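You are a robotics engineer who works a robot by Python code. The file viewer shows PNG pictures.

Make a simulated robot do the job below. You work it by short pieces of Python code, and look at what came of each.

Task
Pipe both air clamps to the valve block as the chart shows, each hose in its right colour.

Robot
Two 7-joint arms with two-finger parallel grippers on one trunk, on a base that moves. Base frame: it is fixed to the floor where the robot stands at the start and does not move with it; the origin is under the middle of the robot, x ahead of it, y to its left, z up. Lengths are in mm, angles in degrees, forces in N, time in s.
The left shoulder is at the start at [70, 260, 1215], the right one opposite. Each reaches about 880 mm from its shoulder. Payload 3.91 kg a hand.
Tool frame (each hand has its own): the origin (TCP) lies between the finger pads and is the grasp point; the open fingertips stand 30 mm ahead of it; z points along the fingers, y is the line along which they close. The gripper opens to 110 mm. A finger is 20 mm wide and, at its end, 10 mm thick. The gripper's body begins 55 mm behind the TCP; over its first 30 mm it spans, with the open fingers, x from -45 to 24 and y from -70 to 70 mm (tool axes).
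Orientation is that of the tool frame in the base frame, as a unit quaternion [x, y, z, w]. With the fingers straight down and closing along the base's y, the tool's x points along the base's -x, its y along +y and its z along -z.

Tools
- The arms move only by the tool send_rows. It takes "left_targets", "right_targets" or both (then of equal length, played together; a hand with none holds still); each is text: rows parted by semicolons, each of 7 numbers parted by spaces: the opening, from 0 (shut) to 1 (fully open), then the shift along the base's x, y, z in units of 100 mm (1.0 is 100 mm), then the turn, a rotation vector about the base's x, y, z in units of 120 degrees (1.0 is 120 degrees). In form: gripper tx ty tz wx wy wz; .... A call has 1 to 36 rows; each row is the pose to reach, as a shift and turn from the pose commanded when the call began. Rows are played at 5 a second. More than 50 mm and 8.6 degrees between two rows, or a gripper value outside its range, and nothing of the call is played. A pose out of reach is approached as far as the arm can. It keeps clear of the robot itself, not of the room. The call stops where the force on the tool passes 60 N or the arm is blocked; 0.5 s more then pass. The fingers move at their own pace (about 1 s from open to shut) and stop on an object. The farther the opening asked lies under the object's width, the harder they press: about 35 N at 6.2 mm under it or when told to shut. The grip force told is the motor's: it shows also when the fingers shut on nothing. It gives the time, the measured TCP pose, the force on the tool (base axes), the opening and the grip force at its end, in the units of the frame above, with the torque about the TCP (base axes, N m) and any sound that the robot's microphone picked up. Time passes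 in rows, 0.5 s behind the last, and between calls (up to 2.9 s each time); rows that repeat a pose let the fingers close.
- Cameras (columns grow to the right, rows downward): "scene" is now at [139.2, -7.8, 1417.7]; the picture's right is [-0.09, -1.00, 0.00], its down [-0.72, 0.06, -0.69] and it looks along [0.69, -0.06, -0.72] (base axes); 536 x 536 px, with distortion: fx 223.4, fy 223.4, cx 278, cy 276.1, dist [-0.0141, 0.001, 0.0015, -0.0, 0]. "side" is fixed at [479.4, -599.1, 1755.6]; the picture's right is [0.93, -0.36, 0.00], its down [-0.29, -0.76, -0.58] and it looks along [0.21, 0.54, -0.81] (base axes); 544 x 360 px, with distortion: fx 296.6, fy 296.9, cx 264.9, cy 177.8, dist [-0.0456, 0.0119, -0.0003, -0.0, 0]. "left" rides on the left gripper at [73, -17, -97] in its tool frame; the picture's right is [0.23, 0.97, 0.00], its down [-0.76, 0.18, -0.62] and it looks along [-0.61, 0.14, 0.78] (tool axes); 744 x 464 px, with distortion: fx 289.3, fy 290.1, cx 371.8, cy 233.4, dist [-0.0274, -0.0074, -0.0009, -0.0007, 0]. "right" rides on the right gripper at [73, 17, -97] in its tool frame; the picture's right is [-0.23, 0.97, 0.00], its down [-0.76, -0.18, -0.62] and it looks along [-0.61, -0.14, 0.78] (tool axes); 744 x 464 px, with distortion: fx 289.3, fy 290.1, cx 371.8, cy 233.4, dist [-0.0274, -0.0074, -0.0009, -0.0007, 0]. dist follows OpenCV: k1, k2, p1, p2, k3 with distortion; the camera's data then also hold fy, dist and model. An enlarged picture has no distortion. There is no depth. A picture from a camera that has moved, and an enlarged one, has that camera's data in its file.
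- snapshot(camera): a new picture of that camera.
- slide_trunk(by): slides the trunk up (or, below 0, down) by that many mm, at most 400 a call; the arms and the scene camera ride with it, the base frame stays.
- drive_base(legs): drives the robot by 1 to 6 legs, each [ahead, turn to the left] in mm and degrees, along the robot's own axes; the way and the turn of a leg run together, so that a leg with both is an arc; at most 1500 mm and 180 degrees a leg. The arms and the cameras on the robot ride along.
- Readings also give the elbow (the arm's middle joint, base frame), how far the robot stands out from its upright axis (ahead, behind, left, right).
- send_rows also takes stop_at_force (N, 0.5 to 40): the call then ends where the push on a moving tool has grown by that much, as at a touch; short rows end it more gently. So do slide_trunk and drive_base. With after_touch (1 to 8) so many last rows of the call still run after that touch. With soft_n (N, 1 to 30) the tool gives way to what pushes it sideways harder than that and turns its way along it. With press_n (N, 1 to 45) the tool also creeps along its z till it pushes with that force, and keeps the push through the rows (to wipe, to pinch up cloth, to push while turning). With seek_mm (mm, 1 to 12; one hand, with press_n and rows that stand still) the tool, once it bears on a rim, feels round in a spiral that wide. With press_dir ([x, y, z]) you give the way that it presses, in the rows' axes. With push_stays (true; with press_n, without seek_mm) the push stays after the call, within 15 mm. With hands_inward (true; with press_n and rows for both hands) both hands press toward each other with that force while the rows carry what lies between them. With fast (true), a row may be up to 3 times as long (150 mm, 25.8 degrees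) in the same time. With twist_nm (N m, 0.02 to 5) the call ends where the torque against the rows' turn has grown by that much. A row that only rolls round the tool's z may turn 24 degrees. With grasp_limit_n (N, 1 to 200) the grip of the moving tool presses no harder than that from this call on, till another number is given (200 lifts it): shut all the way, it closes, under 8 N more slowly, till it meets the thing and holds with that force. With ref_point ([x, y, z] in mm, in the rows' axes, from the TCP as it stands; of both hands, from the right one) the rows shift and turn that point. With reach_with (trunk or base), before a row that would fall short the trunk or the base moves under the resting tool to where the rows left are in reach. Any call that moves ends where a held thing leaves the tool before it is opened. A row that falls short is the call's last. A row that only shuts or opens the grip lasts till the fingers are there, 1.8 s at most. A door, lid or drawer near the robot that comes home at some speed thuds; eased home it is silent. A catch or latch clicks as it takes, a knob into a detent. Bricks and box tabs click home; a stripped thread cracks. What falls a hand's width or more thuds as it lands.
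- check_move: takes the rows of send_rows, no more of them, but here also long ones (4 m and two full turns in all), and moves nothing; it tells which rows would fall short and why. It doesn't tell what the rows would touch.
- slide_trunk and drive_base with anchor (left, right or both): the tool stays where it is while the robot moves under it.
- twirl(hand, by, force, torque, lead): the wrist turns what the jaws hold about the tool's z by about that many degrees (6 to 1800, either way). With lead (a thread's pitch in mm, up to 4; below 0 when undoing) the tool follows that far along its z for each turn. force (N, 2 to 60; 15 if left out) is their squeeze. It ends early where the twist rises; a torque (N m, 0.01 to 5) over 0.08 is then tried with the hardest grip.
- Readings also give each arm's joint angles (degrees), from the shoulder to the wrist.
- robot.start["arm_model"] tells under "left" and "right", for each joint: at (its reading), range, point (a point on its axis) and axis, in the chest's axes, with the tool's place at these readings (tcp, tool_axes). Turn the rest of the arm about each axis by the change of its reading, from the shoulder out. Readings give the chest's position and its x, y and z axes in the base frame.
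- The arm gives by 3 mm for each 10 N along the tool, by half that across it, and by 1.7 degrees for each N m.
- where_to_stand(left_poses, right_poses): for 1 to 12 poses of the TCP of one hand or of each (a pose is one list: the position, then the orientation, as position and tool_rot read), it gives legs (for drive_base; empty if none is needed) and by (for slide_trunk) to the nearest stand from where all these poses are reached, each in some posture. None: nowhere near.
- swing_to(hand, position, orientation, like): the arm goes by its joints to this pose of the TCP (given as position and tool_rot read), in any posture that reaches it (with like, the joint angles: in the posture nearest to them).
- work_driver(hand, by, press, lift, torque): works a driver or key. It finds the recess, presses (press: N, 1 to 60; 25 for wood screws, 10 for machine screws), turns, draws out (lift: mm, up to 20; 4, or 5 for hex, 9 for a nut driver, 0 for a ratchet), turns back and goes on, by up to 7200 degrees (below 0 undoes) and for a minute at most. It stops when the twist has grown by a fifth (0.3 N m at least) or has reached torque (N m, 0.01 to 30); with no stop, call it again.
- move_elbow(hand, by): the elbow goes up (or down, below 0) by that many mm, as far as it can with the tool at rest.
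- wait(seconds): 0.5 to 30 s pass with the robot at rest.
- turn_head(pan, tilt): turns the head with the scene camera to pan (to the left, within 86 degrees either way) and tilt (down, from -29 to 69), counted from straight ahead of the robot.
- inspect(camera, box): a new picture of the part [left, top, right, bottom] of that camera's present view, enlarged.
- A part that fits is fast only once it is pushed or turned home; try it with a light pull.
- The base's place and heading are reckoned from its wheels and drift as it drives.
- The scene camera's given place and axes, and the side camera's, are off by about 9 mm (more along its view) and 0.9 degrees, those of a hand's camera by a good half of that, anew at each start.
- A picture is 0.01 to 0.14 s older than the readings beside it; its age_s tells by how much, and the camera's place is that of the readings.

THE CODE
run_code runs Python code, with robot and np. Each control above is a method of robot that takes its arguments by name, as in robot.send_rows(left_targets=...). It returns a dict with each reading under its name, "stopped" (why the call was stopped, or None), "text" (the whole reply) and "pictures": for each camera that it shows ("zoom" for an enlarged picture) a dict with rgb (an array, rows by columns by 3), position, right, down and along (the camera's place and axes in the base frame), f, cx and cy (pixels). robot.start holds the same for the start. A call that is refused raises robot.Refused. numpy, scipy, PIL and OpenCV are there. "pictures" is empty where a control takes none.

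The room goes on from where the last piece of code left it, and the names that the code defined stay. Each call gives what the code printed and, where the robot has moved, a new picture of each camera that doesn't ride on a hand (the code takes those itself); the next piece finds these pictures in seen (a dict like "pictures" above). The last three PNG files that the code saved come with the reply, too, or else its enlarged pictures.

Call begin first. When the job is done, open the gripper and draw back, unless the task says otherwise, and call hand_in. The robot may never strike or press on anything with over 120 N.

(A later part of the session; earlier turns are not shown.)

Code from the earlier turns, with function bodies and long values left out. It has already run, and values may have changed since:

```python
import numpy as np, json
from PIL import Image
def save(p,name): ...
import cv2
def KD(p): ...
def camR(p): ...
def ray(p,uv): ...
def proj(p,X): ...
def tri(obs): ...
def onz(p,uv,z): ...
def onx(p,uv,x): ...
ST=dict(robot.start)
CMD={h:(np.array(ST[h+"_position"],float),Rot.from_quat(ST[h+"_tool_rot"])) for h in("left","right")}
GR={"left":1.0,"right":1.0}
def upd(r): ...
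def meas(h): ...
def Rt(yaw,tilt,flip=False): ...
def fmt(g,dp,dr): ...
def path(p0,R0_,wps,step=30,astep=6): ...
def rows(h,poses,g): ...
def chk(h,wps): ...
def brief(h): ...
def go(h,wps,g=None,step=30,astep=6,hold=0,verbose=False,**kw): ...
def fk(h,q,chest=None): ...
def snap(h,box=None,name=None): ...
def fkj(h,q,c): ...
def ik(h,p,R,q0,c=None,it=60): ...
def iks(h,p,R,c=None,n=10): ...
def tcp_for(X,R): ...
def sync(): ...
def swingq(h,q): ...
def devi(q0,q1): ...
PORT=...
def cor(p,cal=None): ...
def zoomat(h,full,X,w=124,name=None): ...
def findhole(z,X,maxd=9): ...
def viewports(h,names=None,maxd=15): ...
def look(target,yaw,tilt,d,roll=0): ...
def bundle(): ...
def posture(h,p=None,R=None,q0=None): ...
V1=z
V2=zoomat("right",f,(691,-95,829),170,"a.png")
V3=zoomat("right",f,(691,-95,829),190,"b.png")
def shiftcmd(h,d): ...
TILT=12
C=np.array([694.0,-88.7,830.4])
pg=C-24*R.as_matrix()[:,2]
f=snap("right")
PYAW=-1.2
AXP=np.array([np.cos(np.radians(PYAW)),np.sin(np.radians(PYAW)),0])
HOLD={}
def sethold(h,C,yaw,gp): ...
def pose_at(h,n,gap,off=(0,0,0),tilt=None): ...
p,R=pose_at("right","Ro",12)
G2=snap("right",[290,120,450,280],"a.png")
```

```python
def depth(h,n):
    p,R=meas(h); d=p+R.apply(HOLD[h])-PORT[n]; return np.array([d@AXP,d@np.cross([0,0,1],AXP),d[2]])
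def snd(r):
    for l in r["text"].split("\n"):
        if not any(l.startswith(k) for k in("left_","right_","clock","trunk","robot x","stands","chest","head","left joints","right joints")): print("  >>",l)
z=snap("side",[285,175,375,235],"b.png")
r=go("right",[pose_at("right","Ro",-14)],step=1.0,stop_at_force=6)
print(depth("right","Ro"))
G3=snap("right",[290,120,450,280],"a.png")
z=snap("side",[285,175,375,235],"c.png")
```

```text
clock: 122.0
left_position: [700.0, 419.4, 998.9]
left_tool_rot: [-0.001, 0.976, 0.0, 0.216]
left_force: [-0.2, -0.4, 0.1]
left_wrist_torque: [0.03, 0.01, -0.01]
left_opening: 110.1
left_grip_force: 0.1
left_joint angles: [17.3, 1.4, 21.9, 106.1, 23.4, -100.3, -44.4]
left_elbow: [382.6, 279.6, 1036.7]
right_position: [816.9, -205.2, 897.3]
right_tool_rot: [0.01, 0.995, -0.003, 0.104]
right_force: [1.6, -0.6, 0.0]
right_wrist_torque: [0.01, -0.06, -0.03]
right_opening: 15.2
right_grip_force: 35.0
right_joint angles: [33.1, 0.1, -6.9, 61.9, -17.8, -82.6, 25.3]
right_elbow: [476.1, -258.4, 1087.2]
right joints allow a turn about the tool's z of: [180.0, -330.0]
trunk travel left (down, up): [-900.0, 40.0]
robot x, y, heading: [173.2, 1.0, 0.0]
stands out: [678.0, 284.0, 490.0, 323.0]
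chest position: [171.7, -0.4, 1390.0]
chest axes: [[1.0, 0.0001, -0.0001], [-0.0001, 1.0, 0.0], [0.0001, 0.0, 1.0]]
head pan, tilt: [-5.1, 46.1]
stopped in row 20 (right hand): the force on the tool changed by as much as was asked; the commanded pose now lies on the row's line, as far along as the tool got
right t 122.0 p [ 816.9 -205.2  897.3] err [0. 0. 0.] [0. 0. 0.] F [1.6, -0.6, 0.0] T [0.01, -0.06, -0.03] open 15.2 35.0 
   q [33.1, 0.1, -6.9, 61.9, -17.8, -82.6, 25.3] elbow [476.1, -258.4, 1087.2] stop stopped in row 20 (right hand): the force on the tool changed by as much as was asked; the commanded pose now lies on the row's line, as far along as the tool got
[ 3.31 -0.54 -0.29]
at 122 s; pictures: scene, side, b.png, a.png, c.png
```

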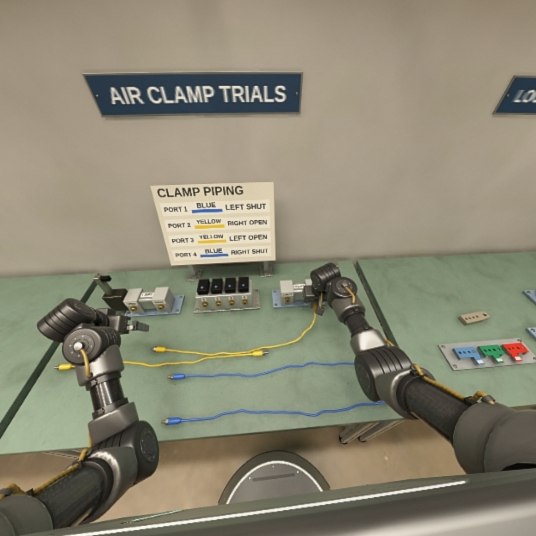

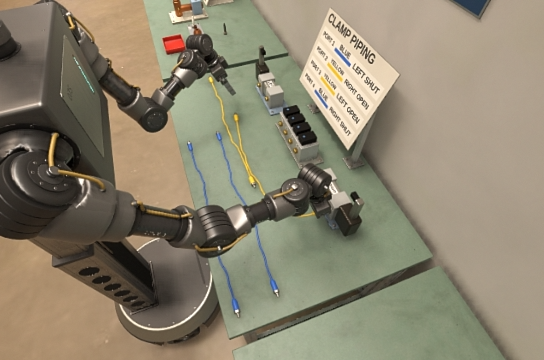

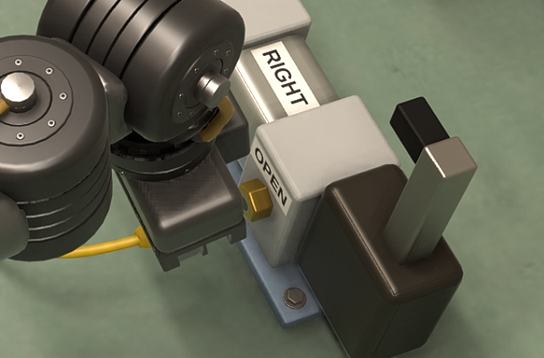

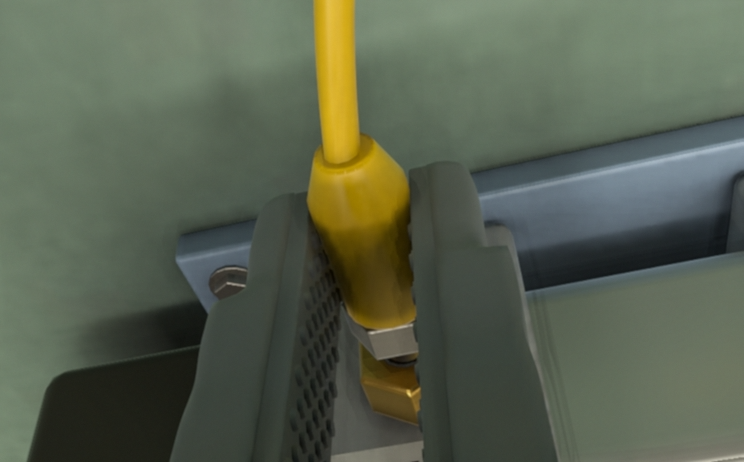

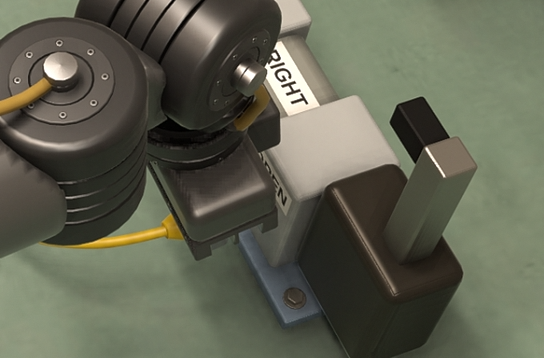

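```python
def press(h,n,F,nrows=10,**kw):
    r=upd(robot.send_rows(**{h+"_targets":rows(h,[CMD[h]]*nrows,GR[h])},press_n=F,press_dir=[float(x) for x in AXP],**kw))
    CMD[h]=meas(h); brief(h); snd(r); print("depth",depth(h,n)); return r
r=press("right","Ro",20)
G3=snap("right",[290,120,450,280],"a.png")
```

```text
right t 124.1 p [ 824.  -206.   897.4] err [0. 0. 0.] [0. 0. 0.] F [-17.2, -1.1, 2.5] T [-0.01, 0.36, -0.02] open 15.2 35.0 
   q [35.9, 0.0, -7.2, 56.9, -17.2, -81.5, 24.7] elbow [490.0, -251.4, 1104.3] stop None
  >> heard: snap
depth [10.06 -1.25 -0.79]
at 124 s; pictures: scene, side, a.png
```

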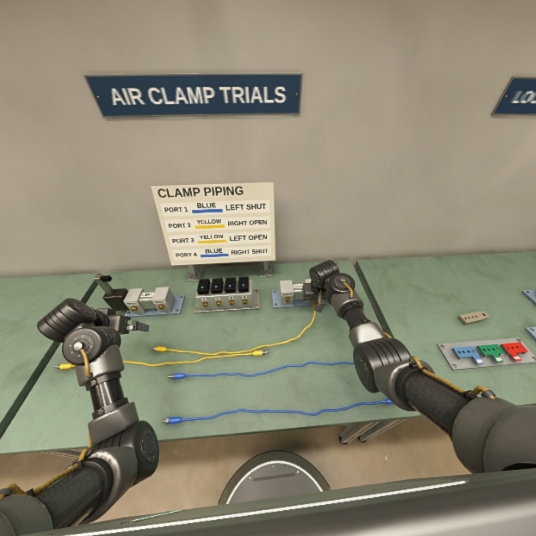

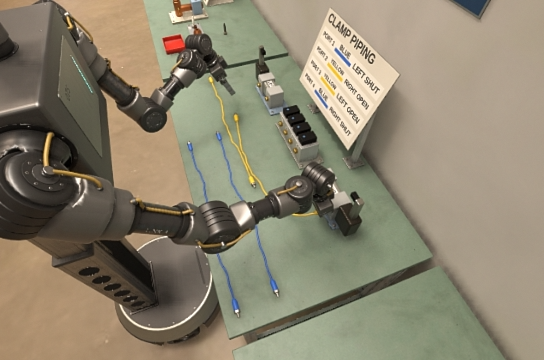

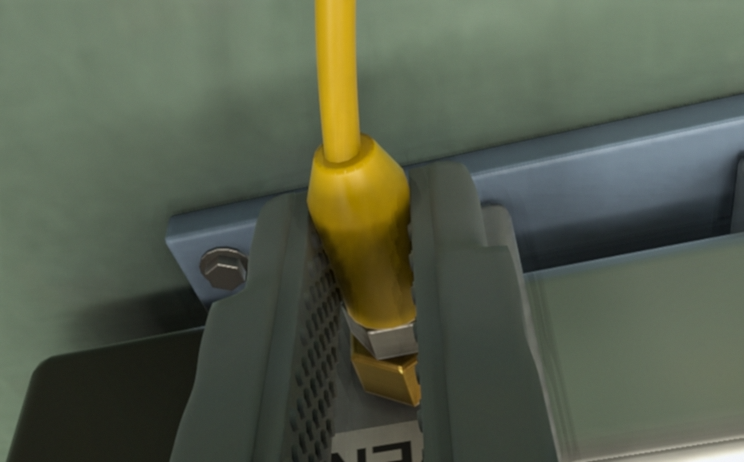

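```python
r=press("right","Ro",25,6)
def step_axis(h,n,d):
    r=upd(robot.send_rows(**{h+"_targets":rows(h,[(CMD[h][0]+d*AXP*k,CMD[h][1]) for k in (.5,1,1,1)],GR[h])}))
    CMD[h]=meas(h); print("step",d,"F",ST[h+"_force"],"depth",depth(h,n),ST["stopped"]); snd(r); return np.array(ST[h+"_force"])@AXP
def pulltest(h,n):
    for i in range(10):
        F=np.array(ST[h+"_force"])@AXP
        F=step_axis(h,n,-2.0 if F<-8 else -1.0)
        if F>5: return True
        if depth(h,n)[0]<5: return False
    return False
print(pulltest("right","Ro"))
G3=snap("right",[290,120,450,280],"a.png")
```

```text
right t 125.5 p [ 824.3 -206.1  897.6] err [0. 0. 0.] [0. 0. 0.] F [-23.4, -0.5, 3.6] T [0.02, 0.5, 0.02] open 15.2 34.7 
   q [36.4, -0.1, -7.1, 55.9, -17.2, -81.6, 24.6] elbow [491.0, -254.2, 1102.9] stop None
depth [10.13 -1.42 -0.97]
step -2.0 F [-20.6, -1.4, 4.0] depth [10.18 -1.42 -0.89] None
step -2.0 F [-16.2, -1.4, 3.8] depth [10.17 -1.37 -0.94] None
step -2.0 F [-10.7, -1.5, 3.6] depth [10.15 -1.32 -0.84] None
step -2.0 F [-7.0, 0.0, 3.1] depth [10.04 -1.25 -0.79] None
step -1.0 F [-6.7, 0.2, 2.9] depth [10.05 -1.35 -0.79] None
step -1.0 F [-2.1, 0.1, 0.4] depth [10.09 -1.35 -0.81] None
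step -1.0 F [-0.5, -1.8, -0.2] depth [10.08 -1.41 -0.76] None
step -1.0 F [2.0, 0.0, 0.8] depth [10.02 -1.44 -0.69] None
step -1.0 F [2.2, -1.3, 1.0] depth [11.5  -0.41  0.41] None
step -1.0 F [5.7, -1.0, -0.2] depth [11.5  -0.36  0.57] None
True
at 135 s; pictures: scene, side, a.png
```

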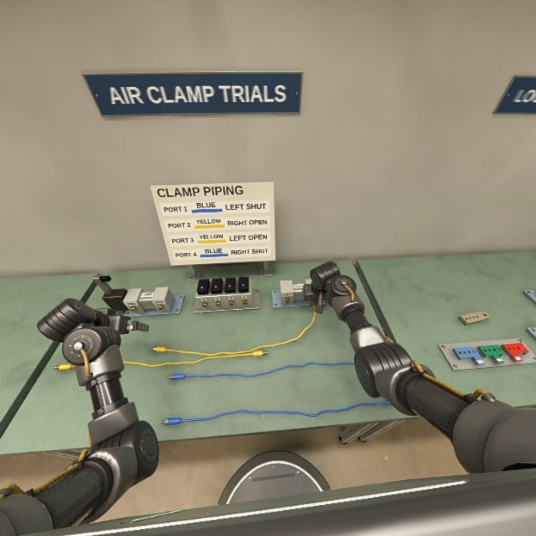

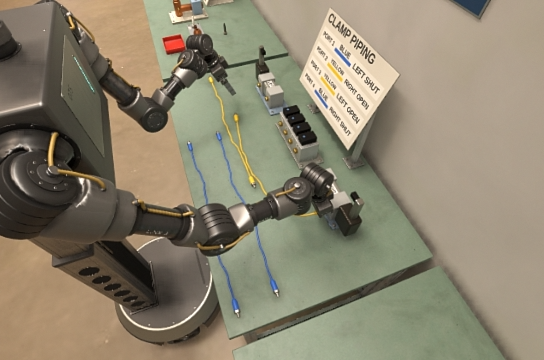

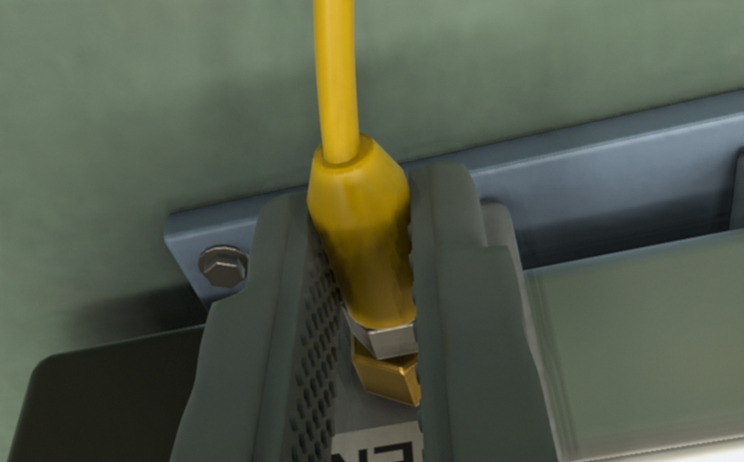

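```python
def release(h,n):
    step_axis(h,n,1.5)
    go(h,[(None,None)],g=0.26,hold=3)
    go(h,[(CMD[h][0]+[-8,0,30],None)],step=8)
    go(h,[(CMD[h][0]+[-30,0,40],None)],step=15,hold=1)
release("right","Ro")
go("right",[((730,-260,960),Rt(0,25))],g=1.0,hold=3)
f=snap("right"); zoomat("right",f,PORT["Ro"]-15*AXP,150,"a.png")
z=snap("side",[285,175,375,235],"b.png")
z=snap("scene",[130,260,350,420],"c.png")
```

```text
step 1.5 F [2.8, 1.1, 1.0] depth [11.45 -0.32  0.5 ] None
right t 136.8 p [ 823.6 -205.3  898.1] err [-1.4 -0.1  0.1] [0. 0. 0.] F [-0.2, -0.7, -0.1] T [0.0, 0.0, 0.03] open 28.3 0.0 
   q [34.3, 0.1, -7.1, 59.8, -17.4, -81.6, 24.9] elbow [482.2, -258.8, 1092.9] stop None
right t 138.0 p [ 814.8 -206.5  928.3] err [-2.2 -1.3  0.3] [0. 0. 0.] F [-0.5, 0.2, 0.0] T [-0.02, 0.0, 0.04] open 28.3 0.0 
   q [32.6, -0.9, -4.3, 68.1, -19.0, -88.7, 24.5] elbow [470.0, -251.5, 1088.3] stop None
right t 139.2 p [ 786.2 -206.7  967.3] err [-0.8 -1.5 -0.7] [0. 0. 0.] F [-0.4, 0.0, -0.2] T [-0.01, -0.01, -0.02] open 28.3 0.0 
   q [28.7, -3.3, -0.3, 82.1, -20.7, -99.3, 22.9] elbow [449.3, -239.9, 1073.3] stop None
right t 140.5 p [ 729.8 -261.7  959.3] err [-0.2 -1.7 -0.7] [ 0.16 -0.29 -0.2 ] F [0.6, 0.0, 0.3] T [-0.01, -0.01, -0.01] open 109.8 0.0 
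   q [13.4, -1.7, 7.5, 102.1, -24.3, -90.2, 16.8] elbow [358.4, -252.4, 1029.3] stop None
at 141 s; pictures: scene, side, a.png, b.png, c.png
```

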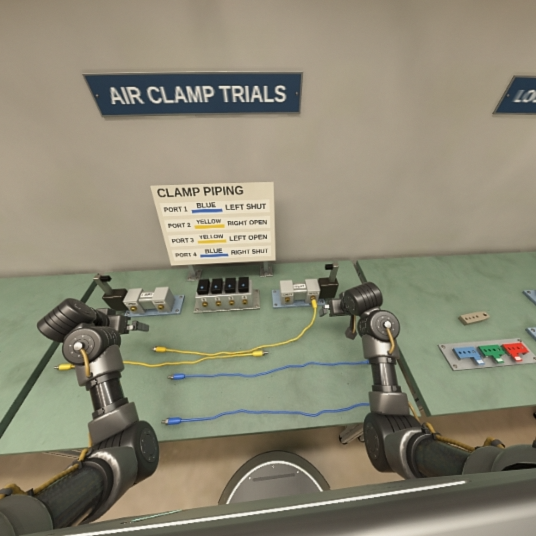

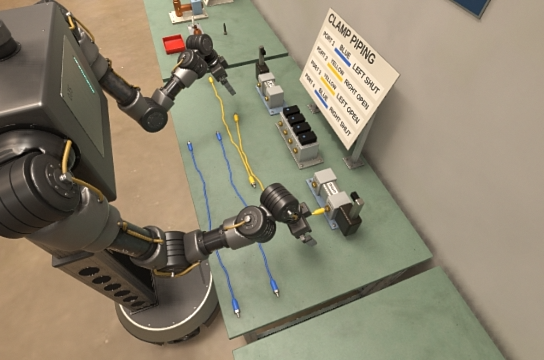

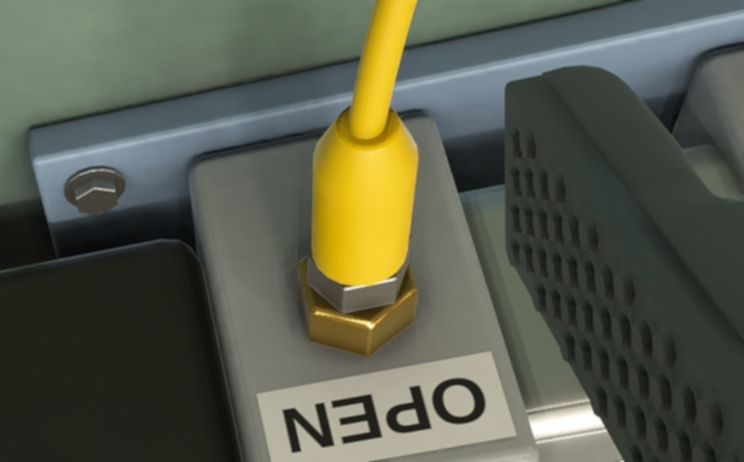

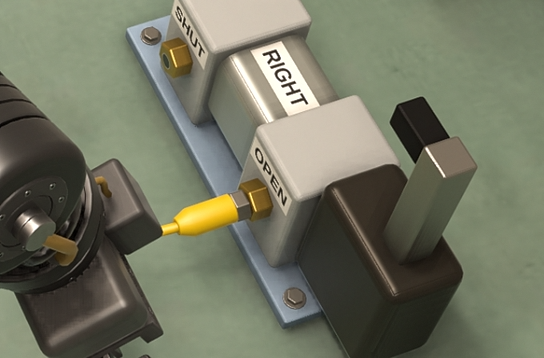

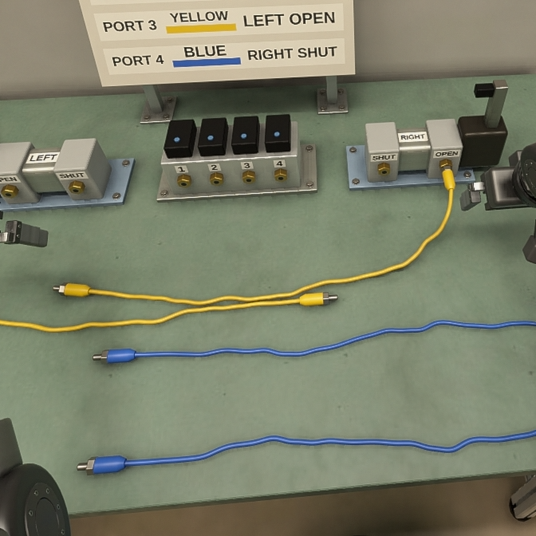

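```python
from scipy.optimize import minimize
ZP=829.7
def cmask(im,col):
    hsv=cv2.cvtColor(im,cv2.COLOR_RGB2HSV).astype(int);H,S,V=hsv[...,0],hsv[...,1],hsv[...,2]
    return (((H>15)&(H<33)&(S>130)&(V>50)) if col=="y" else ((H>100)&(H<125)&(S>95)&(V>40))).astype(np.uint8)
TH=np.linspace(0,2*np.pi,32,endpoint=False)
def rings(C,yaw,secs,pitch=0):
    cp=np.cos(np.radians(pitch))
    a=np.array([np.cos(np.radians(yaw))*cp,np.sin(np.radians(yaw))*cp,np.sin(np.radians(pitch))]);u=np.cross([0,0,1],a);u/=np.linalg.norm(u);v=np.cross(a,u)
    return np.vstack([np.array(C)+a*s+r*(np.outer(np.cos(TH),u)+np.outer(np.sin(TH),v)) for s,r in secs])
BOOT=[(-21,5),(-13,8.5),(13,8.5)]
def sil(zc,C,yaw,secs=BOOT,pitch=0):
    uv=proj(zc,rings(C,yaw,secs,pitch)); hull=cv2.convexHull((uv*16).astype(np.int32))
    m=np.zeros(zc["rgb"].shape[:2],np.uint8); cv2.fillConvexPoly(m,hull,255,cv2.LINE_AA,4); return m/255.,hull[:,0]/16
def fitplug(views,C0,yaw0,col,freez=False,name=None):
    data=[]
    for z in views:
        zc=cor(z); s=zc["f"]/((np.array(C0)-zc["position"])@zc["along"]); k=int(10*s)|1
        m=cmask(z["rgb"],col); m=cv2.morphologyEx(m,cv2.MORPH_CLOSE,np.ones((7,7),np.uint8))
        mo=cv2.morphologyEx(m,cv2.MORPH_OPEN,cv2.getStructuringElement(cv2.MORPH_ELLIPSE,(k,k)))
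        n,lab,st,cen=cv2.connectedComponentsWithStats(mo); uv=proj(zc,C0)[0]
        i=1+np.argmin(np.linalg.norm(cen[1:]-uv,axis=1)); mo=(lab==i).astype(np.uint8)
        m=m*cv2.dilate(mo,np.ones((int(2*s)|1,)*2,np.uint8)); data.append((zc,m.astype(float),cen[i]))
    X0=onz(data[0][0],data[0][2],ZP)
    def f(x):
        C=(x[0],x[1],x[3] if freez else ZP); return sum(np.abs(sil(zc,C,x[2])[0]-m).sum()/m.sum() for zc,m,_ in data)/len(data)
    x0=np.r_[X0[:2],yaw0,ZP][:4 if freez else 3]
    for sc in(1,.3):
        s=minimize(f,x0,method="Nelder-Mead",options=dict(initial_simplex=np.vstack([x0,x0+sc*np.diag([3,3,12,2][:len(x0)])]),xatol=.05,fatol=1e-4)); x0=s.x
    C=np.array([x0[0],x0[1],x0[3] if freez else ZP])
    if name:
        zc=data[0][0];im=zc["rgb"].copy()
        for secs in(BOOT,[(21,4),(33,4)]): cv2.polylines(im,[sil(zc,C,x0[2],secs)[1].round().astype(np.int32)],True,(255,0,0),1)
        Image.fromarray(im).save(name)
    print("plug",C,"yaw",round(x0[2],1),"mis",round(s.fun,3)); return C,x0[2]
for v in(V1,V2,V3): fitplug([v],(694,-88,830),-90,"y")
fitplug([V1,V2,V3],(694,-88,830),-90,"y",True,"b.png")
sc=snap("scene"); Xs=onz(sc,(161,349),ZP); print(Xs, onz(sc,(258,353),ZP))
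go("right",[((700,-300,1000),Rt(0,25))])
chk("left",[((700,380,960),Rt(45,15)),((700,360,910),Rt(90,TILT)),((700,360,852),Rt(90,TILT)),((700,360,920),Rt(90,TILT)),((700,200,920),Rt(30,TILT)),((830,172,897),Rt(0,TILT))])
```

```text
plug [692.46 -88.05 829.7 ] yaw -92.0 mis 0.039
plug [694.11 -87.54 829.7 ] yaw -91.1 mis 0.049
plug [694.9  -89.08 829.7 ] yaw -90.7 mis 0.04
plug [693.14 -87.14 832.32] yaw -90.7 mis 0.102
[716.18 380.97 829.7 ] [670.69  31.34 829.7 ]
right t 141.5 p [ 697.9 -301.1  999.8] err [-2.1 -1.1 -0.2] [ 0.25 -0.29 -0.06] F [-0.6, -0.6, 0.1] T [-0.04, 0.01, 0.01] open 109.8 0.2 
   q [14.1, -9.3, 22.1, 112.2, -25.8, -99.4, 2.3] elbow [361.7, -211.4, 1034.6] stop None
every row is in reach
at 142 s; pictures: scene, side, b.png
```

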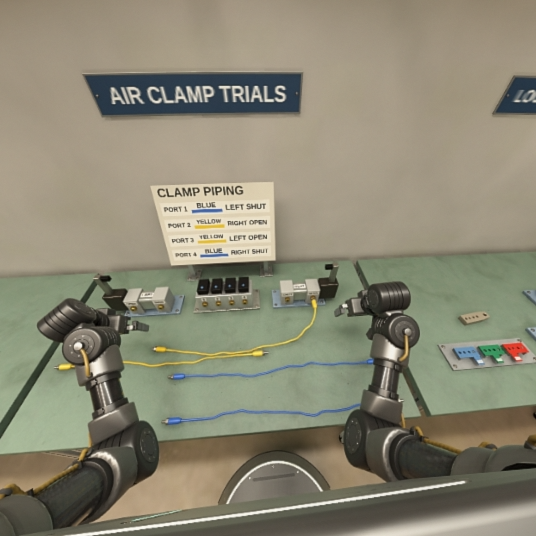

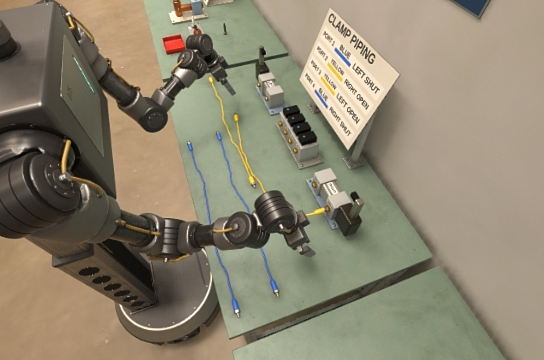

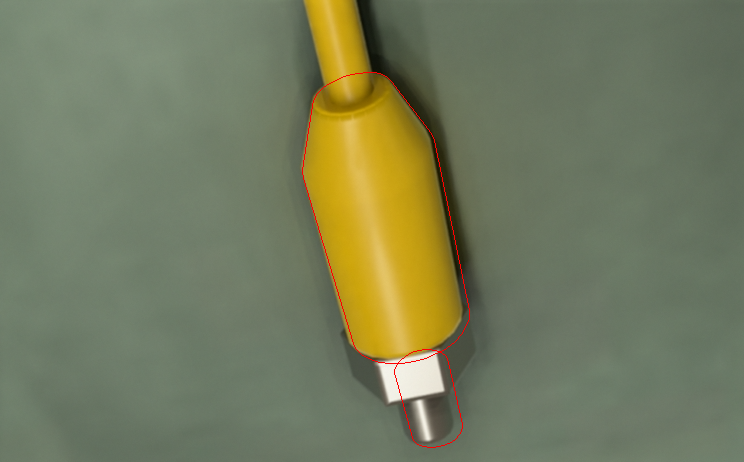

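```python
def above(h,C,yaw,dz=55): 
    R=Rt(yaw,TILT); return np.array([C[0],C[1],852+dz])-np.r_[(24*R.as_matrix()[:,2])[:2],0],R
def locate(h,C,yaw,col,name="a.png",w=190):
    f=snap(h); z=zoomat(h,f,C,w); C,yaw=fitplug([z],C,yaw,col,name=name); return C,yaw,f
go("left",[((705,390,960),Rt(45,15)),above("left",(712,378),85)],g=0.36,hold=3)
C,yaw,f=locate("left",(712,378,ZP),85,"y"); save(f,"b.png")
```

```text
left t 145.2 p [711.8 373.3 906.2] err [ 0.23  0.27 -0.8 ] [-0.2   0.25  0.38] F [0.4, 0.1, -0.1] T [-0.01, 0.02, -0.03] open 40.0 0.0 
   q [24.4, 15.6, -20.8, 78.3, 48.9, -103.9, 50.4] elbow [420.0, 350.2, 1065.0] stop None
plug [714.86 371.78 829.7 ] yaw 79.5 mis 0.053
at 145 s; pictures: scene, side, a.png, b.png
```

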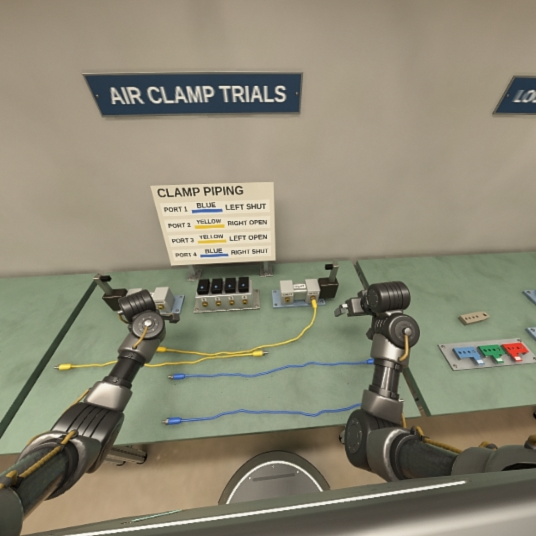

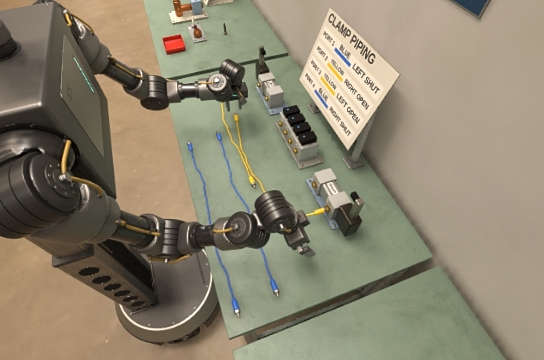

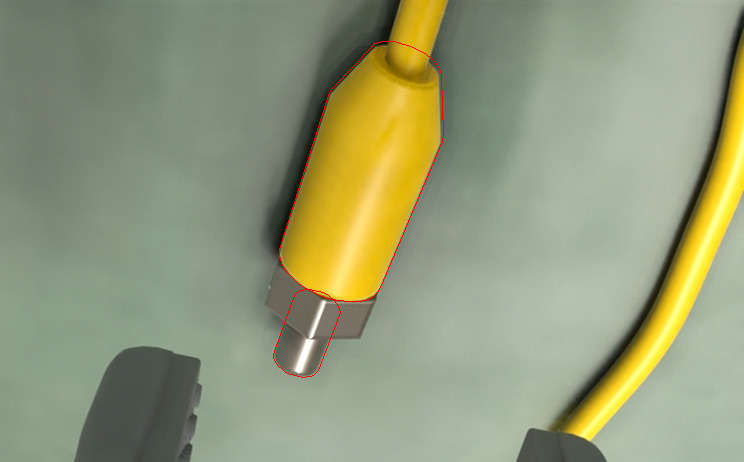

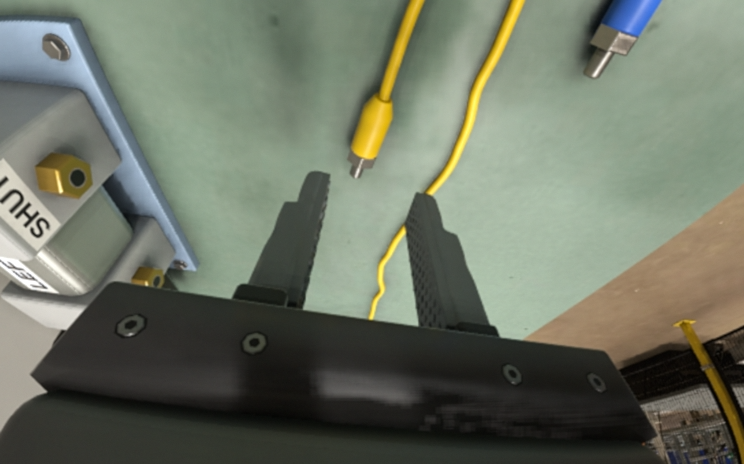

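```python
def quietgo(h,wps,**kw):
    import io,contextlib
    b=io.StringIO()
    with contextlib.redirect_stdout(b): r=go(h,wps,**kw)
    brief(h); snd(r); return r
BOX={"left":[290,110,450,270],"right":[290,110,450,270]}
def descend(h,C,yaw,col):
    quietgo(h,[above(h,C,yaw,45),above(h,C,yaw,14)],step=15,hold=3)
    C,yaw,f=locate(h,C,yaw,col,"a.png",w=150)
    quietgo(h,[above(h,C,yaw,8)],step=5,hold=1)
    p,R=above(h,C,yaw,-5)
    r=quietgo(h,[(p,R)],step=1.0,stop_at_force=3.5)
    z=meas(h)[0][2]; print("touch z",z)
    if not r["stopped"] or z>853.5: print("UNEXPECTED"); return None
    CMD[h]=(np.r_[p[:2],z],R)
    quietgo(h,[(CMD[h][0]+[0,0,0.8],None)],hold=1)
    return C,yaw
def grip(h,C,yaw,lift=60):
    quietgo(h,[(None,None)],g=0.0,hold=4)
    p,R=CMD[h]; pm=meas(h)[0]; sethold(h,C,yaw,(np.r_[(p[:2]+pm[:2])/2,852.0],R))
    snap(h,BOX[h],"b.png")
    if not 13.5<ST[h+"_opening"]<17: print("BAD GRIP"); return False
    quietgo(h,[(CMD[h][0]+[0,0,12],None)],step=4)
    quietgo(h,[(CMD[h][0]+[0,0,lift-12],None)],step=12,hold=2)
    snap(h,BOX[h],"c.png"); return True
o=descend("left",C,yaw,"y")
if o: grip("left",*o)
```

```text
left t 146.7 p [712.4 366.8 865.1] err [-1.55 -0.08 -0.9 ] [-0.07  0.29  0.12] F [0.2, 0.7, 0.3] T [-0.02, 0.01, 0.0] open 40.0 0.1 
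   q [22.7, 9.9, -14.0, 72.2, 45.0, -93.5, 43.9] elbow [411.4, 317.8, 1055.8] stop None
plug [713.75 369.48 829.7 ] yaw 79.3 mis 0.117
left t 147.5 p [713.1 363.7 858.9] err [ 0.28 -0.88 -1.1 ] [-0.15  0.21  0.24] F [-0.1, 0.5, 0.7] T [0.0, -0.03, 0.01] open 40.0 0.0 
   q [22.5, 9.2, -13.2, 71.2, 44.7, -92.1, 43.8] elbow [412.5, 308.9, 1054.7] stop None
left t 150.3 p [712.5 364.1 852. ] err [0. 0. 0.] [0. 0. 0.] F [1.3, -0.7, 0.8] T [0.04, -0.05, 0.02] open 40.0 0.0 
   q [22.4, 8.2, -11.8, 69.8, 44.1, -90.2, 43.5] elbow [411.4, 306.8, 1055.6] stop stopped in row 11 (left hand): the force on the tool changed by as much as was asked; the commanded pose now lies on the row's line, as far along as the tool got
  >> stopped in row 11 (left hand): the force on the tool changed by as much as was asked; the commanded pose now lies on the row's line, as far along as the tool got
touch z 852.0
left t 150.7 p [712.8 363.6 852.9] err [-0.02 -0.98  0.1 ] [-0.15  0.21  0.24] F [-0.3, -1.1, 0.2] T [0.04, 0.0, -0.01] open 40.0 0.1 
   q [22.4, 8.3, -12.0, 69.9, 44.2, -90.5, 43.5] elbow [411.4, 306.8, 1055.6] stop None
left t 152.3 p [713.  363.6 852.8] err [ 0.18 -0.98  0.  ] [-0.15  0.21  0.24] F [-0.4, -0.8, 0.1] T [0.01, 0.02, -0.02] open 15.4 34.9 
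   q [22.4, 8.3, -12.0, 69.9, 44.1, -90.4, 43.5] elbow [411.4, 306.8, 1055.6] stop None
tip in tool [-32.98   0.    29.81]
left t 153.3 p [713.6 364.4 863.1] err [ 0.78 -0.18 -1.7 ] [-0.15  0.21  0.24] F [0.2, 0.1, -1.0] T [0.01, -0.01, -0.01] open 15.4 35.4 
   q [22.6, 9.7, -13.9, 72.0, 45.1, -93.1, 43.9] elbow [413.4, 315.7, 1056.0] stop None
left t 154.5 p [712.9 365.4 912. ] err [ 0.08  0.82 -0.8 ] [-0.15  0.21  0.24] F [-0.1, -0.8, 0.1] T [0.01, 0.01, 0.03] open 15.4 35.1 
   q [23.9, 15.5, -21.0, 80.3, 47.2, -103.9, 47.1] elbow [418.3, 350.5, 1065.2] stop None
at 155 s; pictures: scene, side, a.png, b.png, c.png
```

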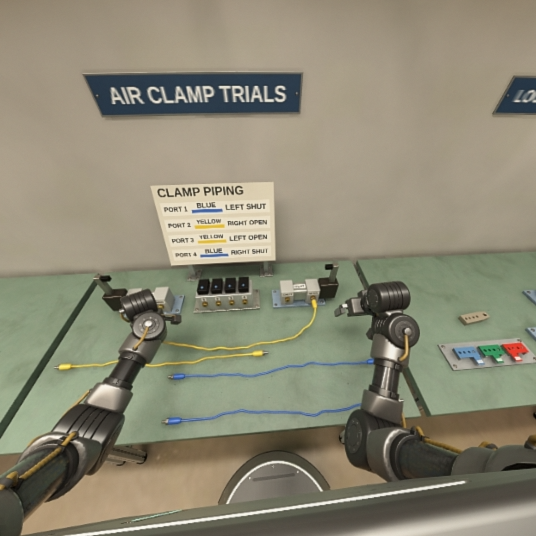

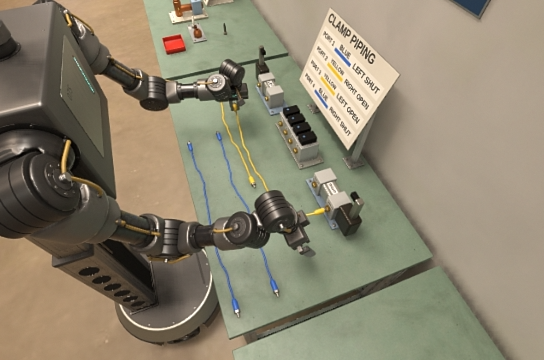

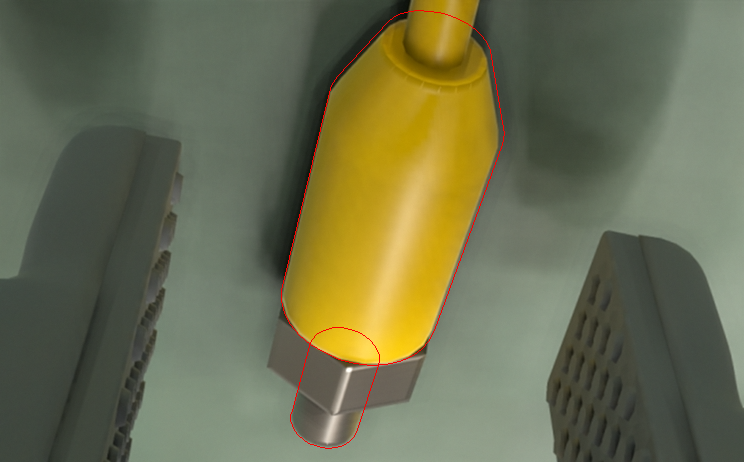

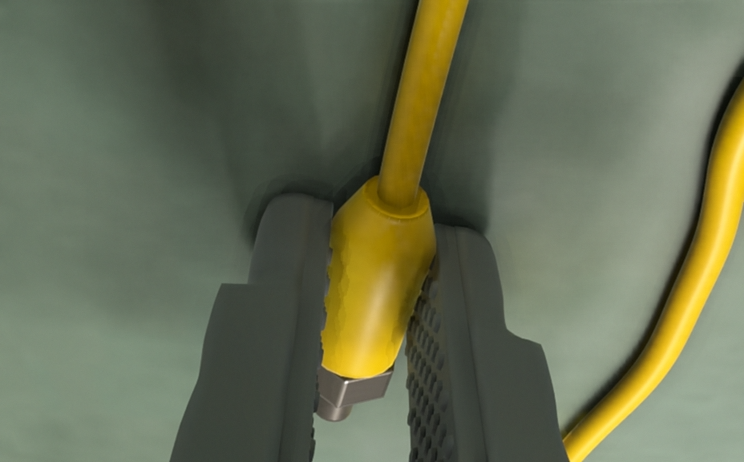

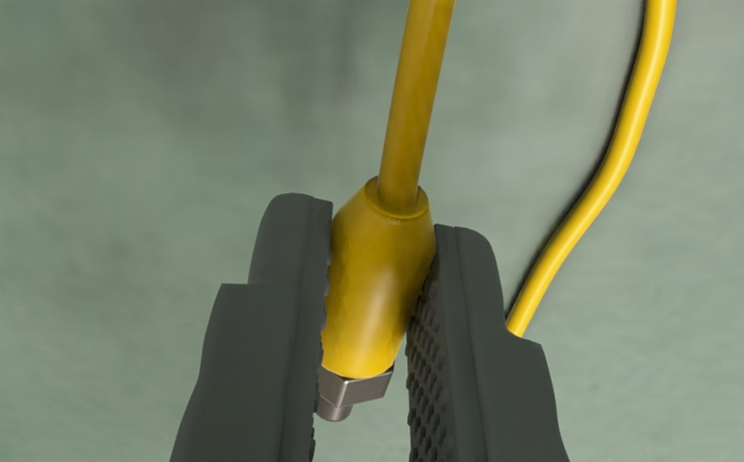

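```python
def front(h,n,gap=12):
    quietgo(h,[pose_at(h,n,gap)],step=6,hold=3)
    G=snap(h,BOX[h],None); zc=cor(G); p,R=meas(h)
    im=G["rgb"].copy(); 
    cv2.polylines(im,[proj(zc,rings(PORT[n],PYAW,[(0,4.5)])).round().astype(np.int32)],True,(255,0,0),1)
    cv2.polylines(im,[proj(zc,rings(p+R.apply(HOLD[h]),PYAW,[(0,3.8)])).round().astype(np.int32)],True,(0,255,255),1)
    Image.fromarray(im).save("a.png"); print("depth",depth(h,n))
quietgo("left",[((690,340,960),Rt(65,20)),((680,250,960),Rt(35,20)),((720,180,925),Rt(5,15)),pose_at("left","2",35)],step=15,astep=4)
front("left","2")
z=snap("scene",[130,260,350,420],"c.png")
```

```text
left t 160.2 p [785.1 173.2 895.1] err [-0.09  0.03 -1.51] [-0.12 -0.06  0.15] F [-0.2, 0.9, 0.1] T [0.01, 0.02, 0.01] open 15.5 35.2 
   q [27.1, -4.9, -12.2, 70.7, 17.4, -86.2, -5.4] elbow [438.3, 221.3, 1068.9] stop None
left t 161.7 p [807.7 173.  897.6] err [-0.48  0.31  0.99] [-0.12 -0.06  0.15] F [0.2, -0.3, -0.2] T [0.0, 0.01, 0.0] open 15.4 35.3 
   q [31.1, -5.9, -10.1, 64.0, 16.2, -83.4, -5.6] elbow [462.2, 218.4, 1083.9] stop None
depth [-12.47   0.36   1.03]
at 162 s; pictures: scene, side, a.png, c.png
```

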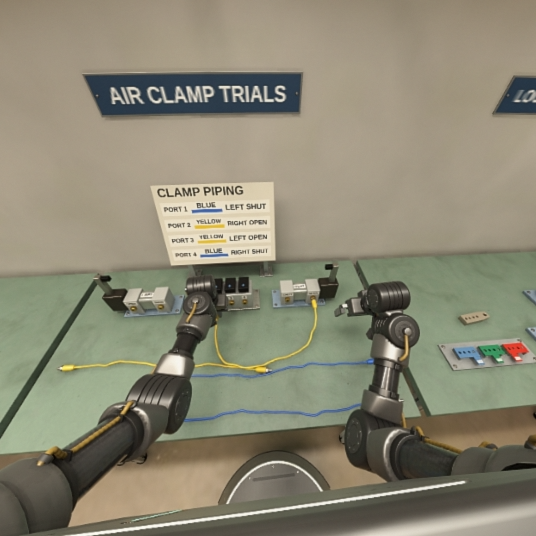

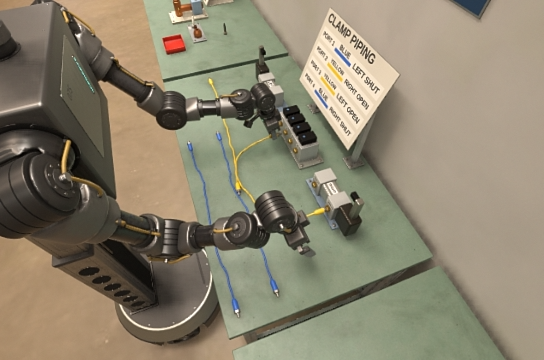

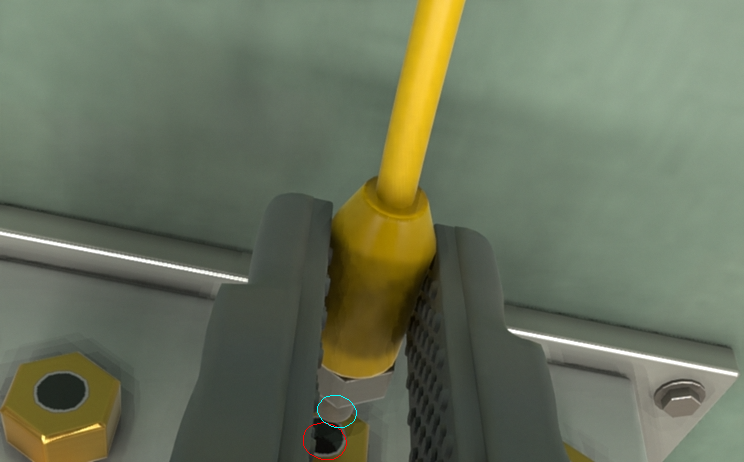

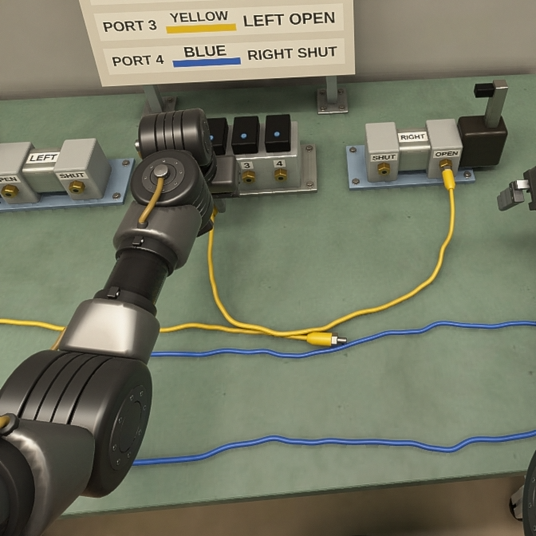

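```python
def insert(h,n,off=(0,0,0)):
    r=quietgo(h,[pose_at(h,n,-14,off)],step=1.0,stop_at_force=6); d=depth(h,n); print("first touch depth",d)
    if d[0]<1.5: print("on the rim?"); snap(h,BOX[h],"a.png"); return False
    r=press(h,n,20); ok="snap" in r["text"]
    r=press(h,n,25,5); ok|="snap" in r["text"]
    snap(h,BOX[h],"a.png"); return ok
def pulltest(h,n):
    for i in range(14):
        F=np.array(ST[h+"_force"])@AXP
        F=step_axis(h,n,-3.0 if F<-10 else -1.5 if F<1 else -1.0)
        if F>5: return depth(h,n)[0]>8
        if depth(h,n)[0]<5: return False
    return False
if insert("left","2"): print("holds",pulltest("left","2")); snap("left",BOX["left"],"b.png")
```

```text
left t 165.2 p [820.  172.4 897.9] err [0. 0. 0.] [0. 0. 0.] F [-0.8, 0.9, 2.0] T [-0.01, -0.12, 0.01] open 15.4 34.5 
   q [33.1, -6.3, -9.3, 60.6, 15.6, -81.8, -5.4] elbow [472.6, 215.4, 1091.3] stop stopped in row 14 (left hand): the force on the tool changed by as much as was asked; the commanded pose now lies on the row's line, as far along as the tool got
  >> stopped in row 14 (left hand): the force on the tool changed by as much as was asked; the commanded pose now lies on the row's line, as far along as the tool got
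first touch depth [-0.02  0.02  1.56]
on the rim?
at 165 s; pictures: scene, side, a.png
```

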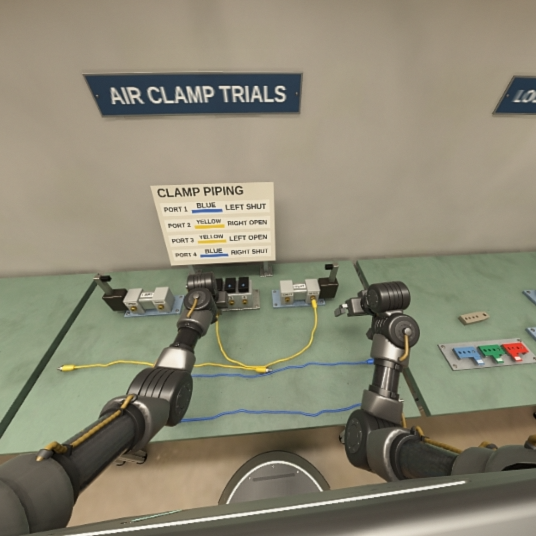

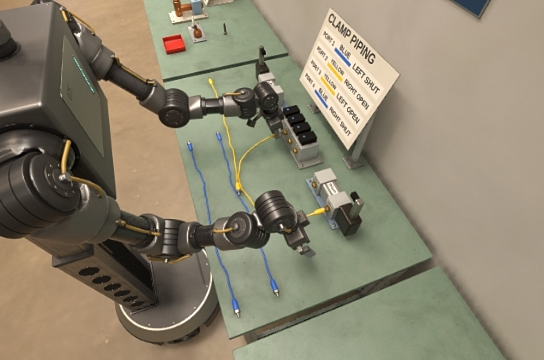

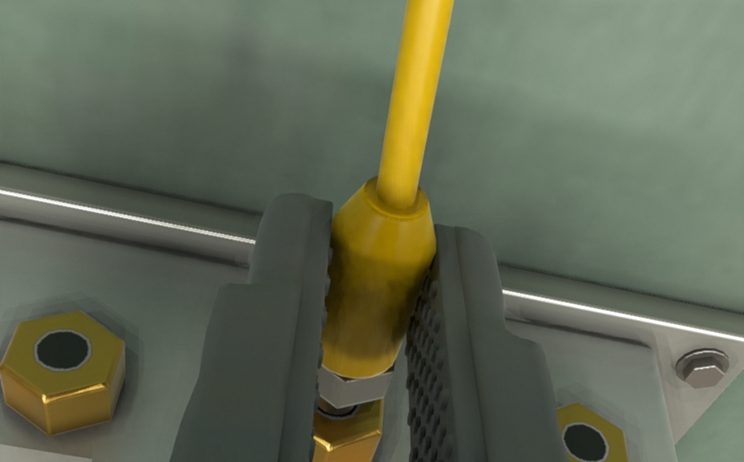

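```python
h="left"
quietgo(h,[(CMD[h][0]-3*AXP+[0,0,1.0],None)],step=2,hold=1); print(depth(h,"2"))
r=quietgo(h,[(CMD[h][0]+16*AXP,None)],step=1.0,stop_at_force=6); print(depth(h,"2"))
snap(h,BOX[h],"a.png")
```

```text
left t 166.1 p [816.7 173.5 897.1] err [-0.3   1.04 -1.8 ] [0.12 0.23 0.01] F [-1.0, 0.7, 1.7] T [0.01, -0.03, -0.03] open 15.4 34.8 
   q [32.7, -6.2, -9.5, 61.2, 15.7, -82.2, -5.5] elbow [469.9, 212.9, 1089.6] stop None
[-3.43  1.1   0.61]
left t 168.1 p [820.4 171.5 897.5] err [0. 0. 0.] [0. 0. 0.] F [0.6, 1.0, 2.4] T [0.01, -0.12, 0.04] open 15.4 34.6 
   q [33.3, -6.3, -9.2, 60.2, 15.5, -81.7, -5.4] elbow [475.2, 211.0, 1092.3] stop stopped in row 8 (left hand): the force on the tool changed by as much as was asked; the commanded pose now lies on the row's line, as far along as the tool got
  >> stopped in row 8 (left hand): the force on the tool changed by as much as was asked; the commanded pose now lies on the row's line, as far along as the tool got
[ 0.35 -0.88  1.09]
at 168 s; pictures: scene, side, a.png
```

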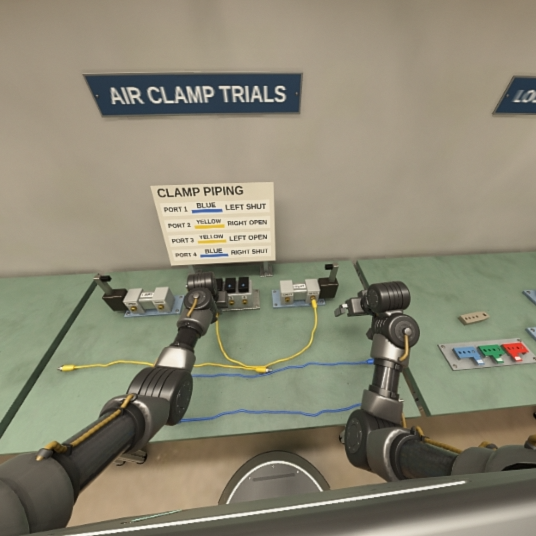

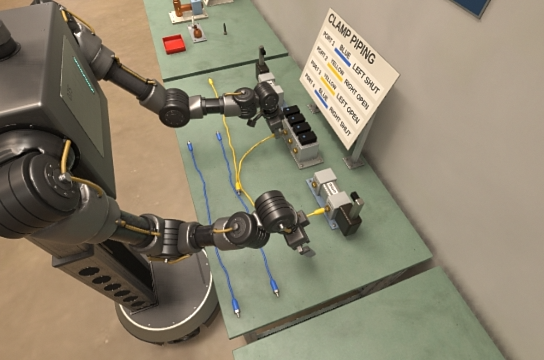

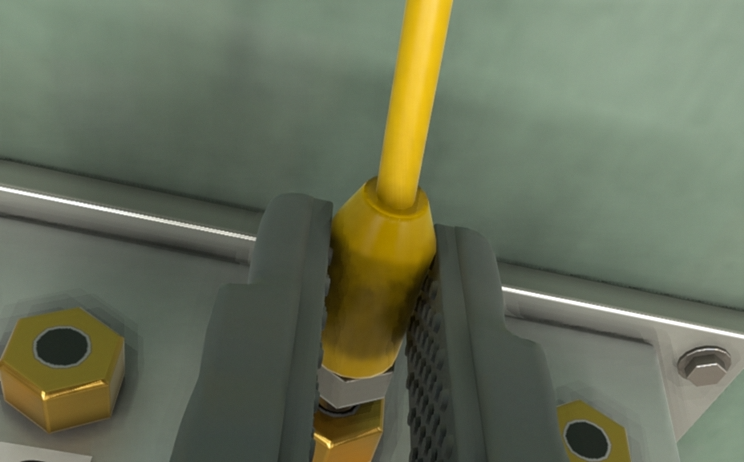

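```python
quietgo(h,[(CMD[h][0]+[0,0,0.8],None)],step=2,hold=2); print(depth(h,"2"))
r=press(h,"2",20,10,seek_mm=3)
snap(h,BOX[h],"a.png")
```

```text
left t 168.8 p [820.4 171.5 897.6] err [ 0.   0.  -0.7] [ 0.01  0.11 -0.11] F [-1.0, -0.6, -0.1] T [-0.01, -0.02, 0.01] open 15.4 34.6 
   q [33.4, -6.3, -9.2, 60.2, 15.5, -81.8, -5.4] elbow [475.2, 211.0, 1092.3] stop None
[ 0.31 -0.95  1.11]
left t 172.8 p [829.4 171.9 902. ] err [0. 0. 0.] [0. 0. 0.] F [-6.7, 0.6, 2.5] T [0.0, -0.11, 0.0] open 15.4 34.8 
   q [40.2, -7.1, -7.6, 49.0, 14.2, -83.9, -4.9] elbow [508.0, 207.7, 1121.4] stop stopped in row 10 (left hand): it sank and bears again, or is held from two sides; the commanded pose is now the measured one
  >> the left tool went since the first touch: [10.3, -0.2, 3.5]
  >> heard: snap
  >> stopped in row 10 (left hand): it sank and bears again, or is held from two sides; the commanded pose is now the measured one
depth [ 6.56 -0.16  1.33]
at 173 s; pictures: scene, side, a.png
```

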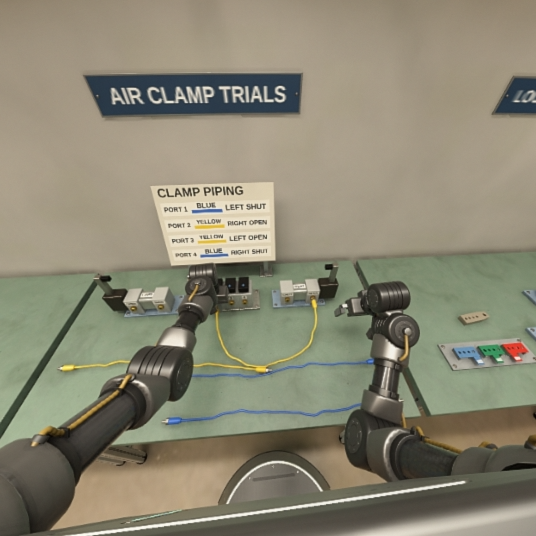

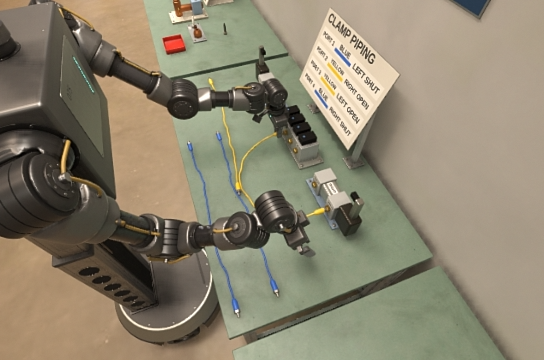

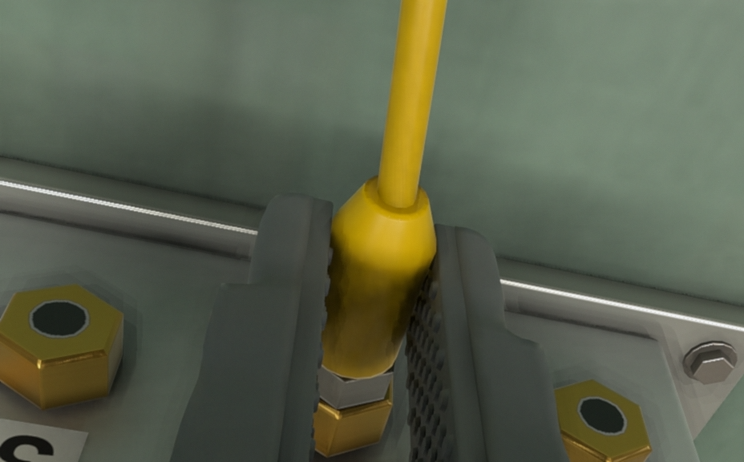

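```python
p,R=meas(h); R1=Rt(PYAW,TILT); print(np.degrees((R*R1.inv()).as_rotvec()))
piv=p+R.apply(HOLD[h])-5*AXP; loc=R.inv().apply(piv-p)
p1=piv-R1.apply(loc); print(p,p1)
r=quietgo(h,[(p1,R1)],step=1,astep=1,hold=2); print(depth(h,"2"))
snap(h,BOX[h],"a.png")
```

```text
[0.29 6.27 0.18]
[829.4 171.9 902. ] [826.71 172.13 898.48]
left t 174.7 p [828.4 172.2 897.8] err [ 1.69  0.07 -0.68] [-0.09  0.52 -0.08] F [-5.2, 1.8, 3.4] T [0.01, -0.06, 0.02] open 15.4 35.1 
   q [35.6, -6.7, -8.1, 56.3, 14.4, -80.7, -5.5] elbow [486.5, 212.2, 1100.1] stop None
[ 8.02 -0.16  0.84]
at 175 s; pictures: scene, side, a.png
```

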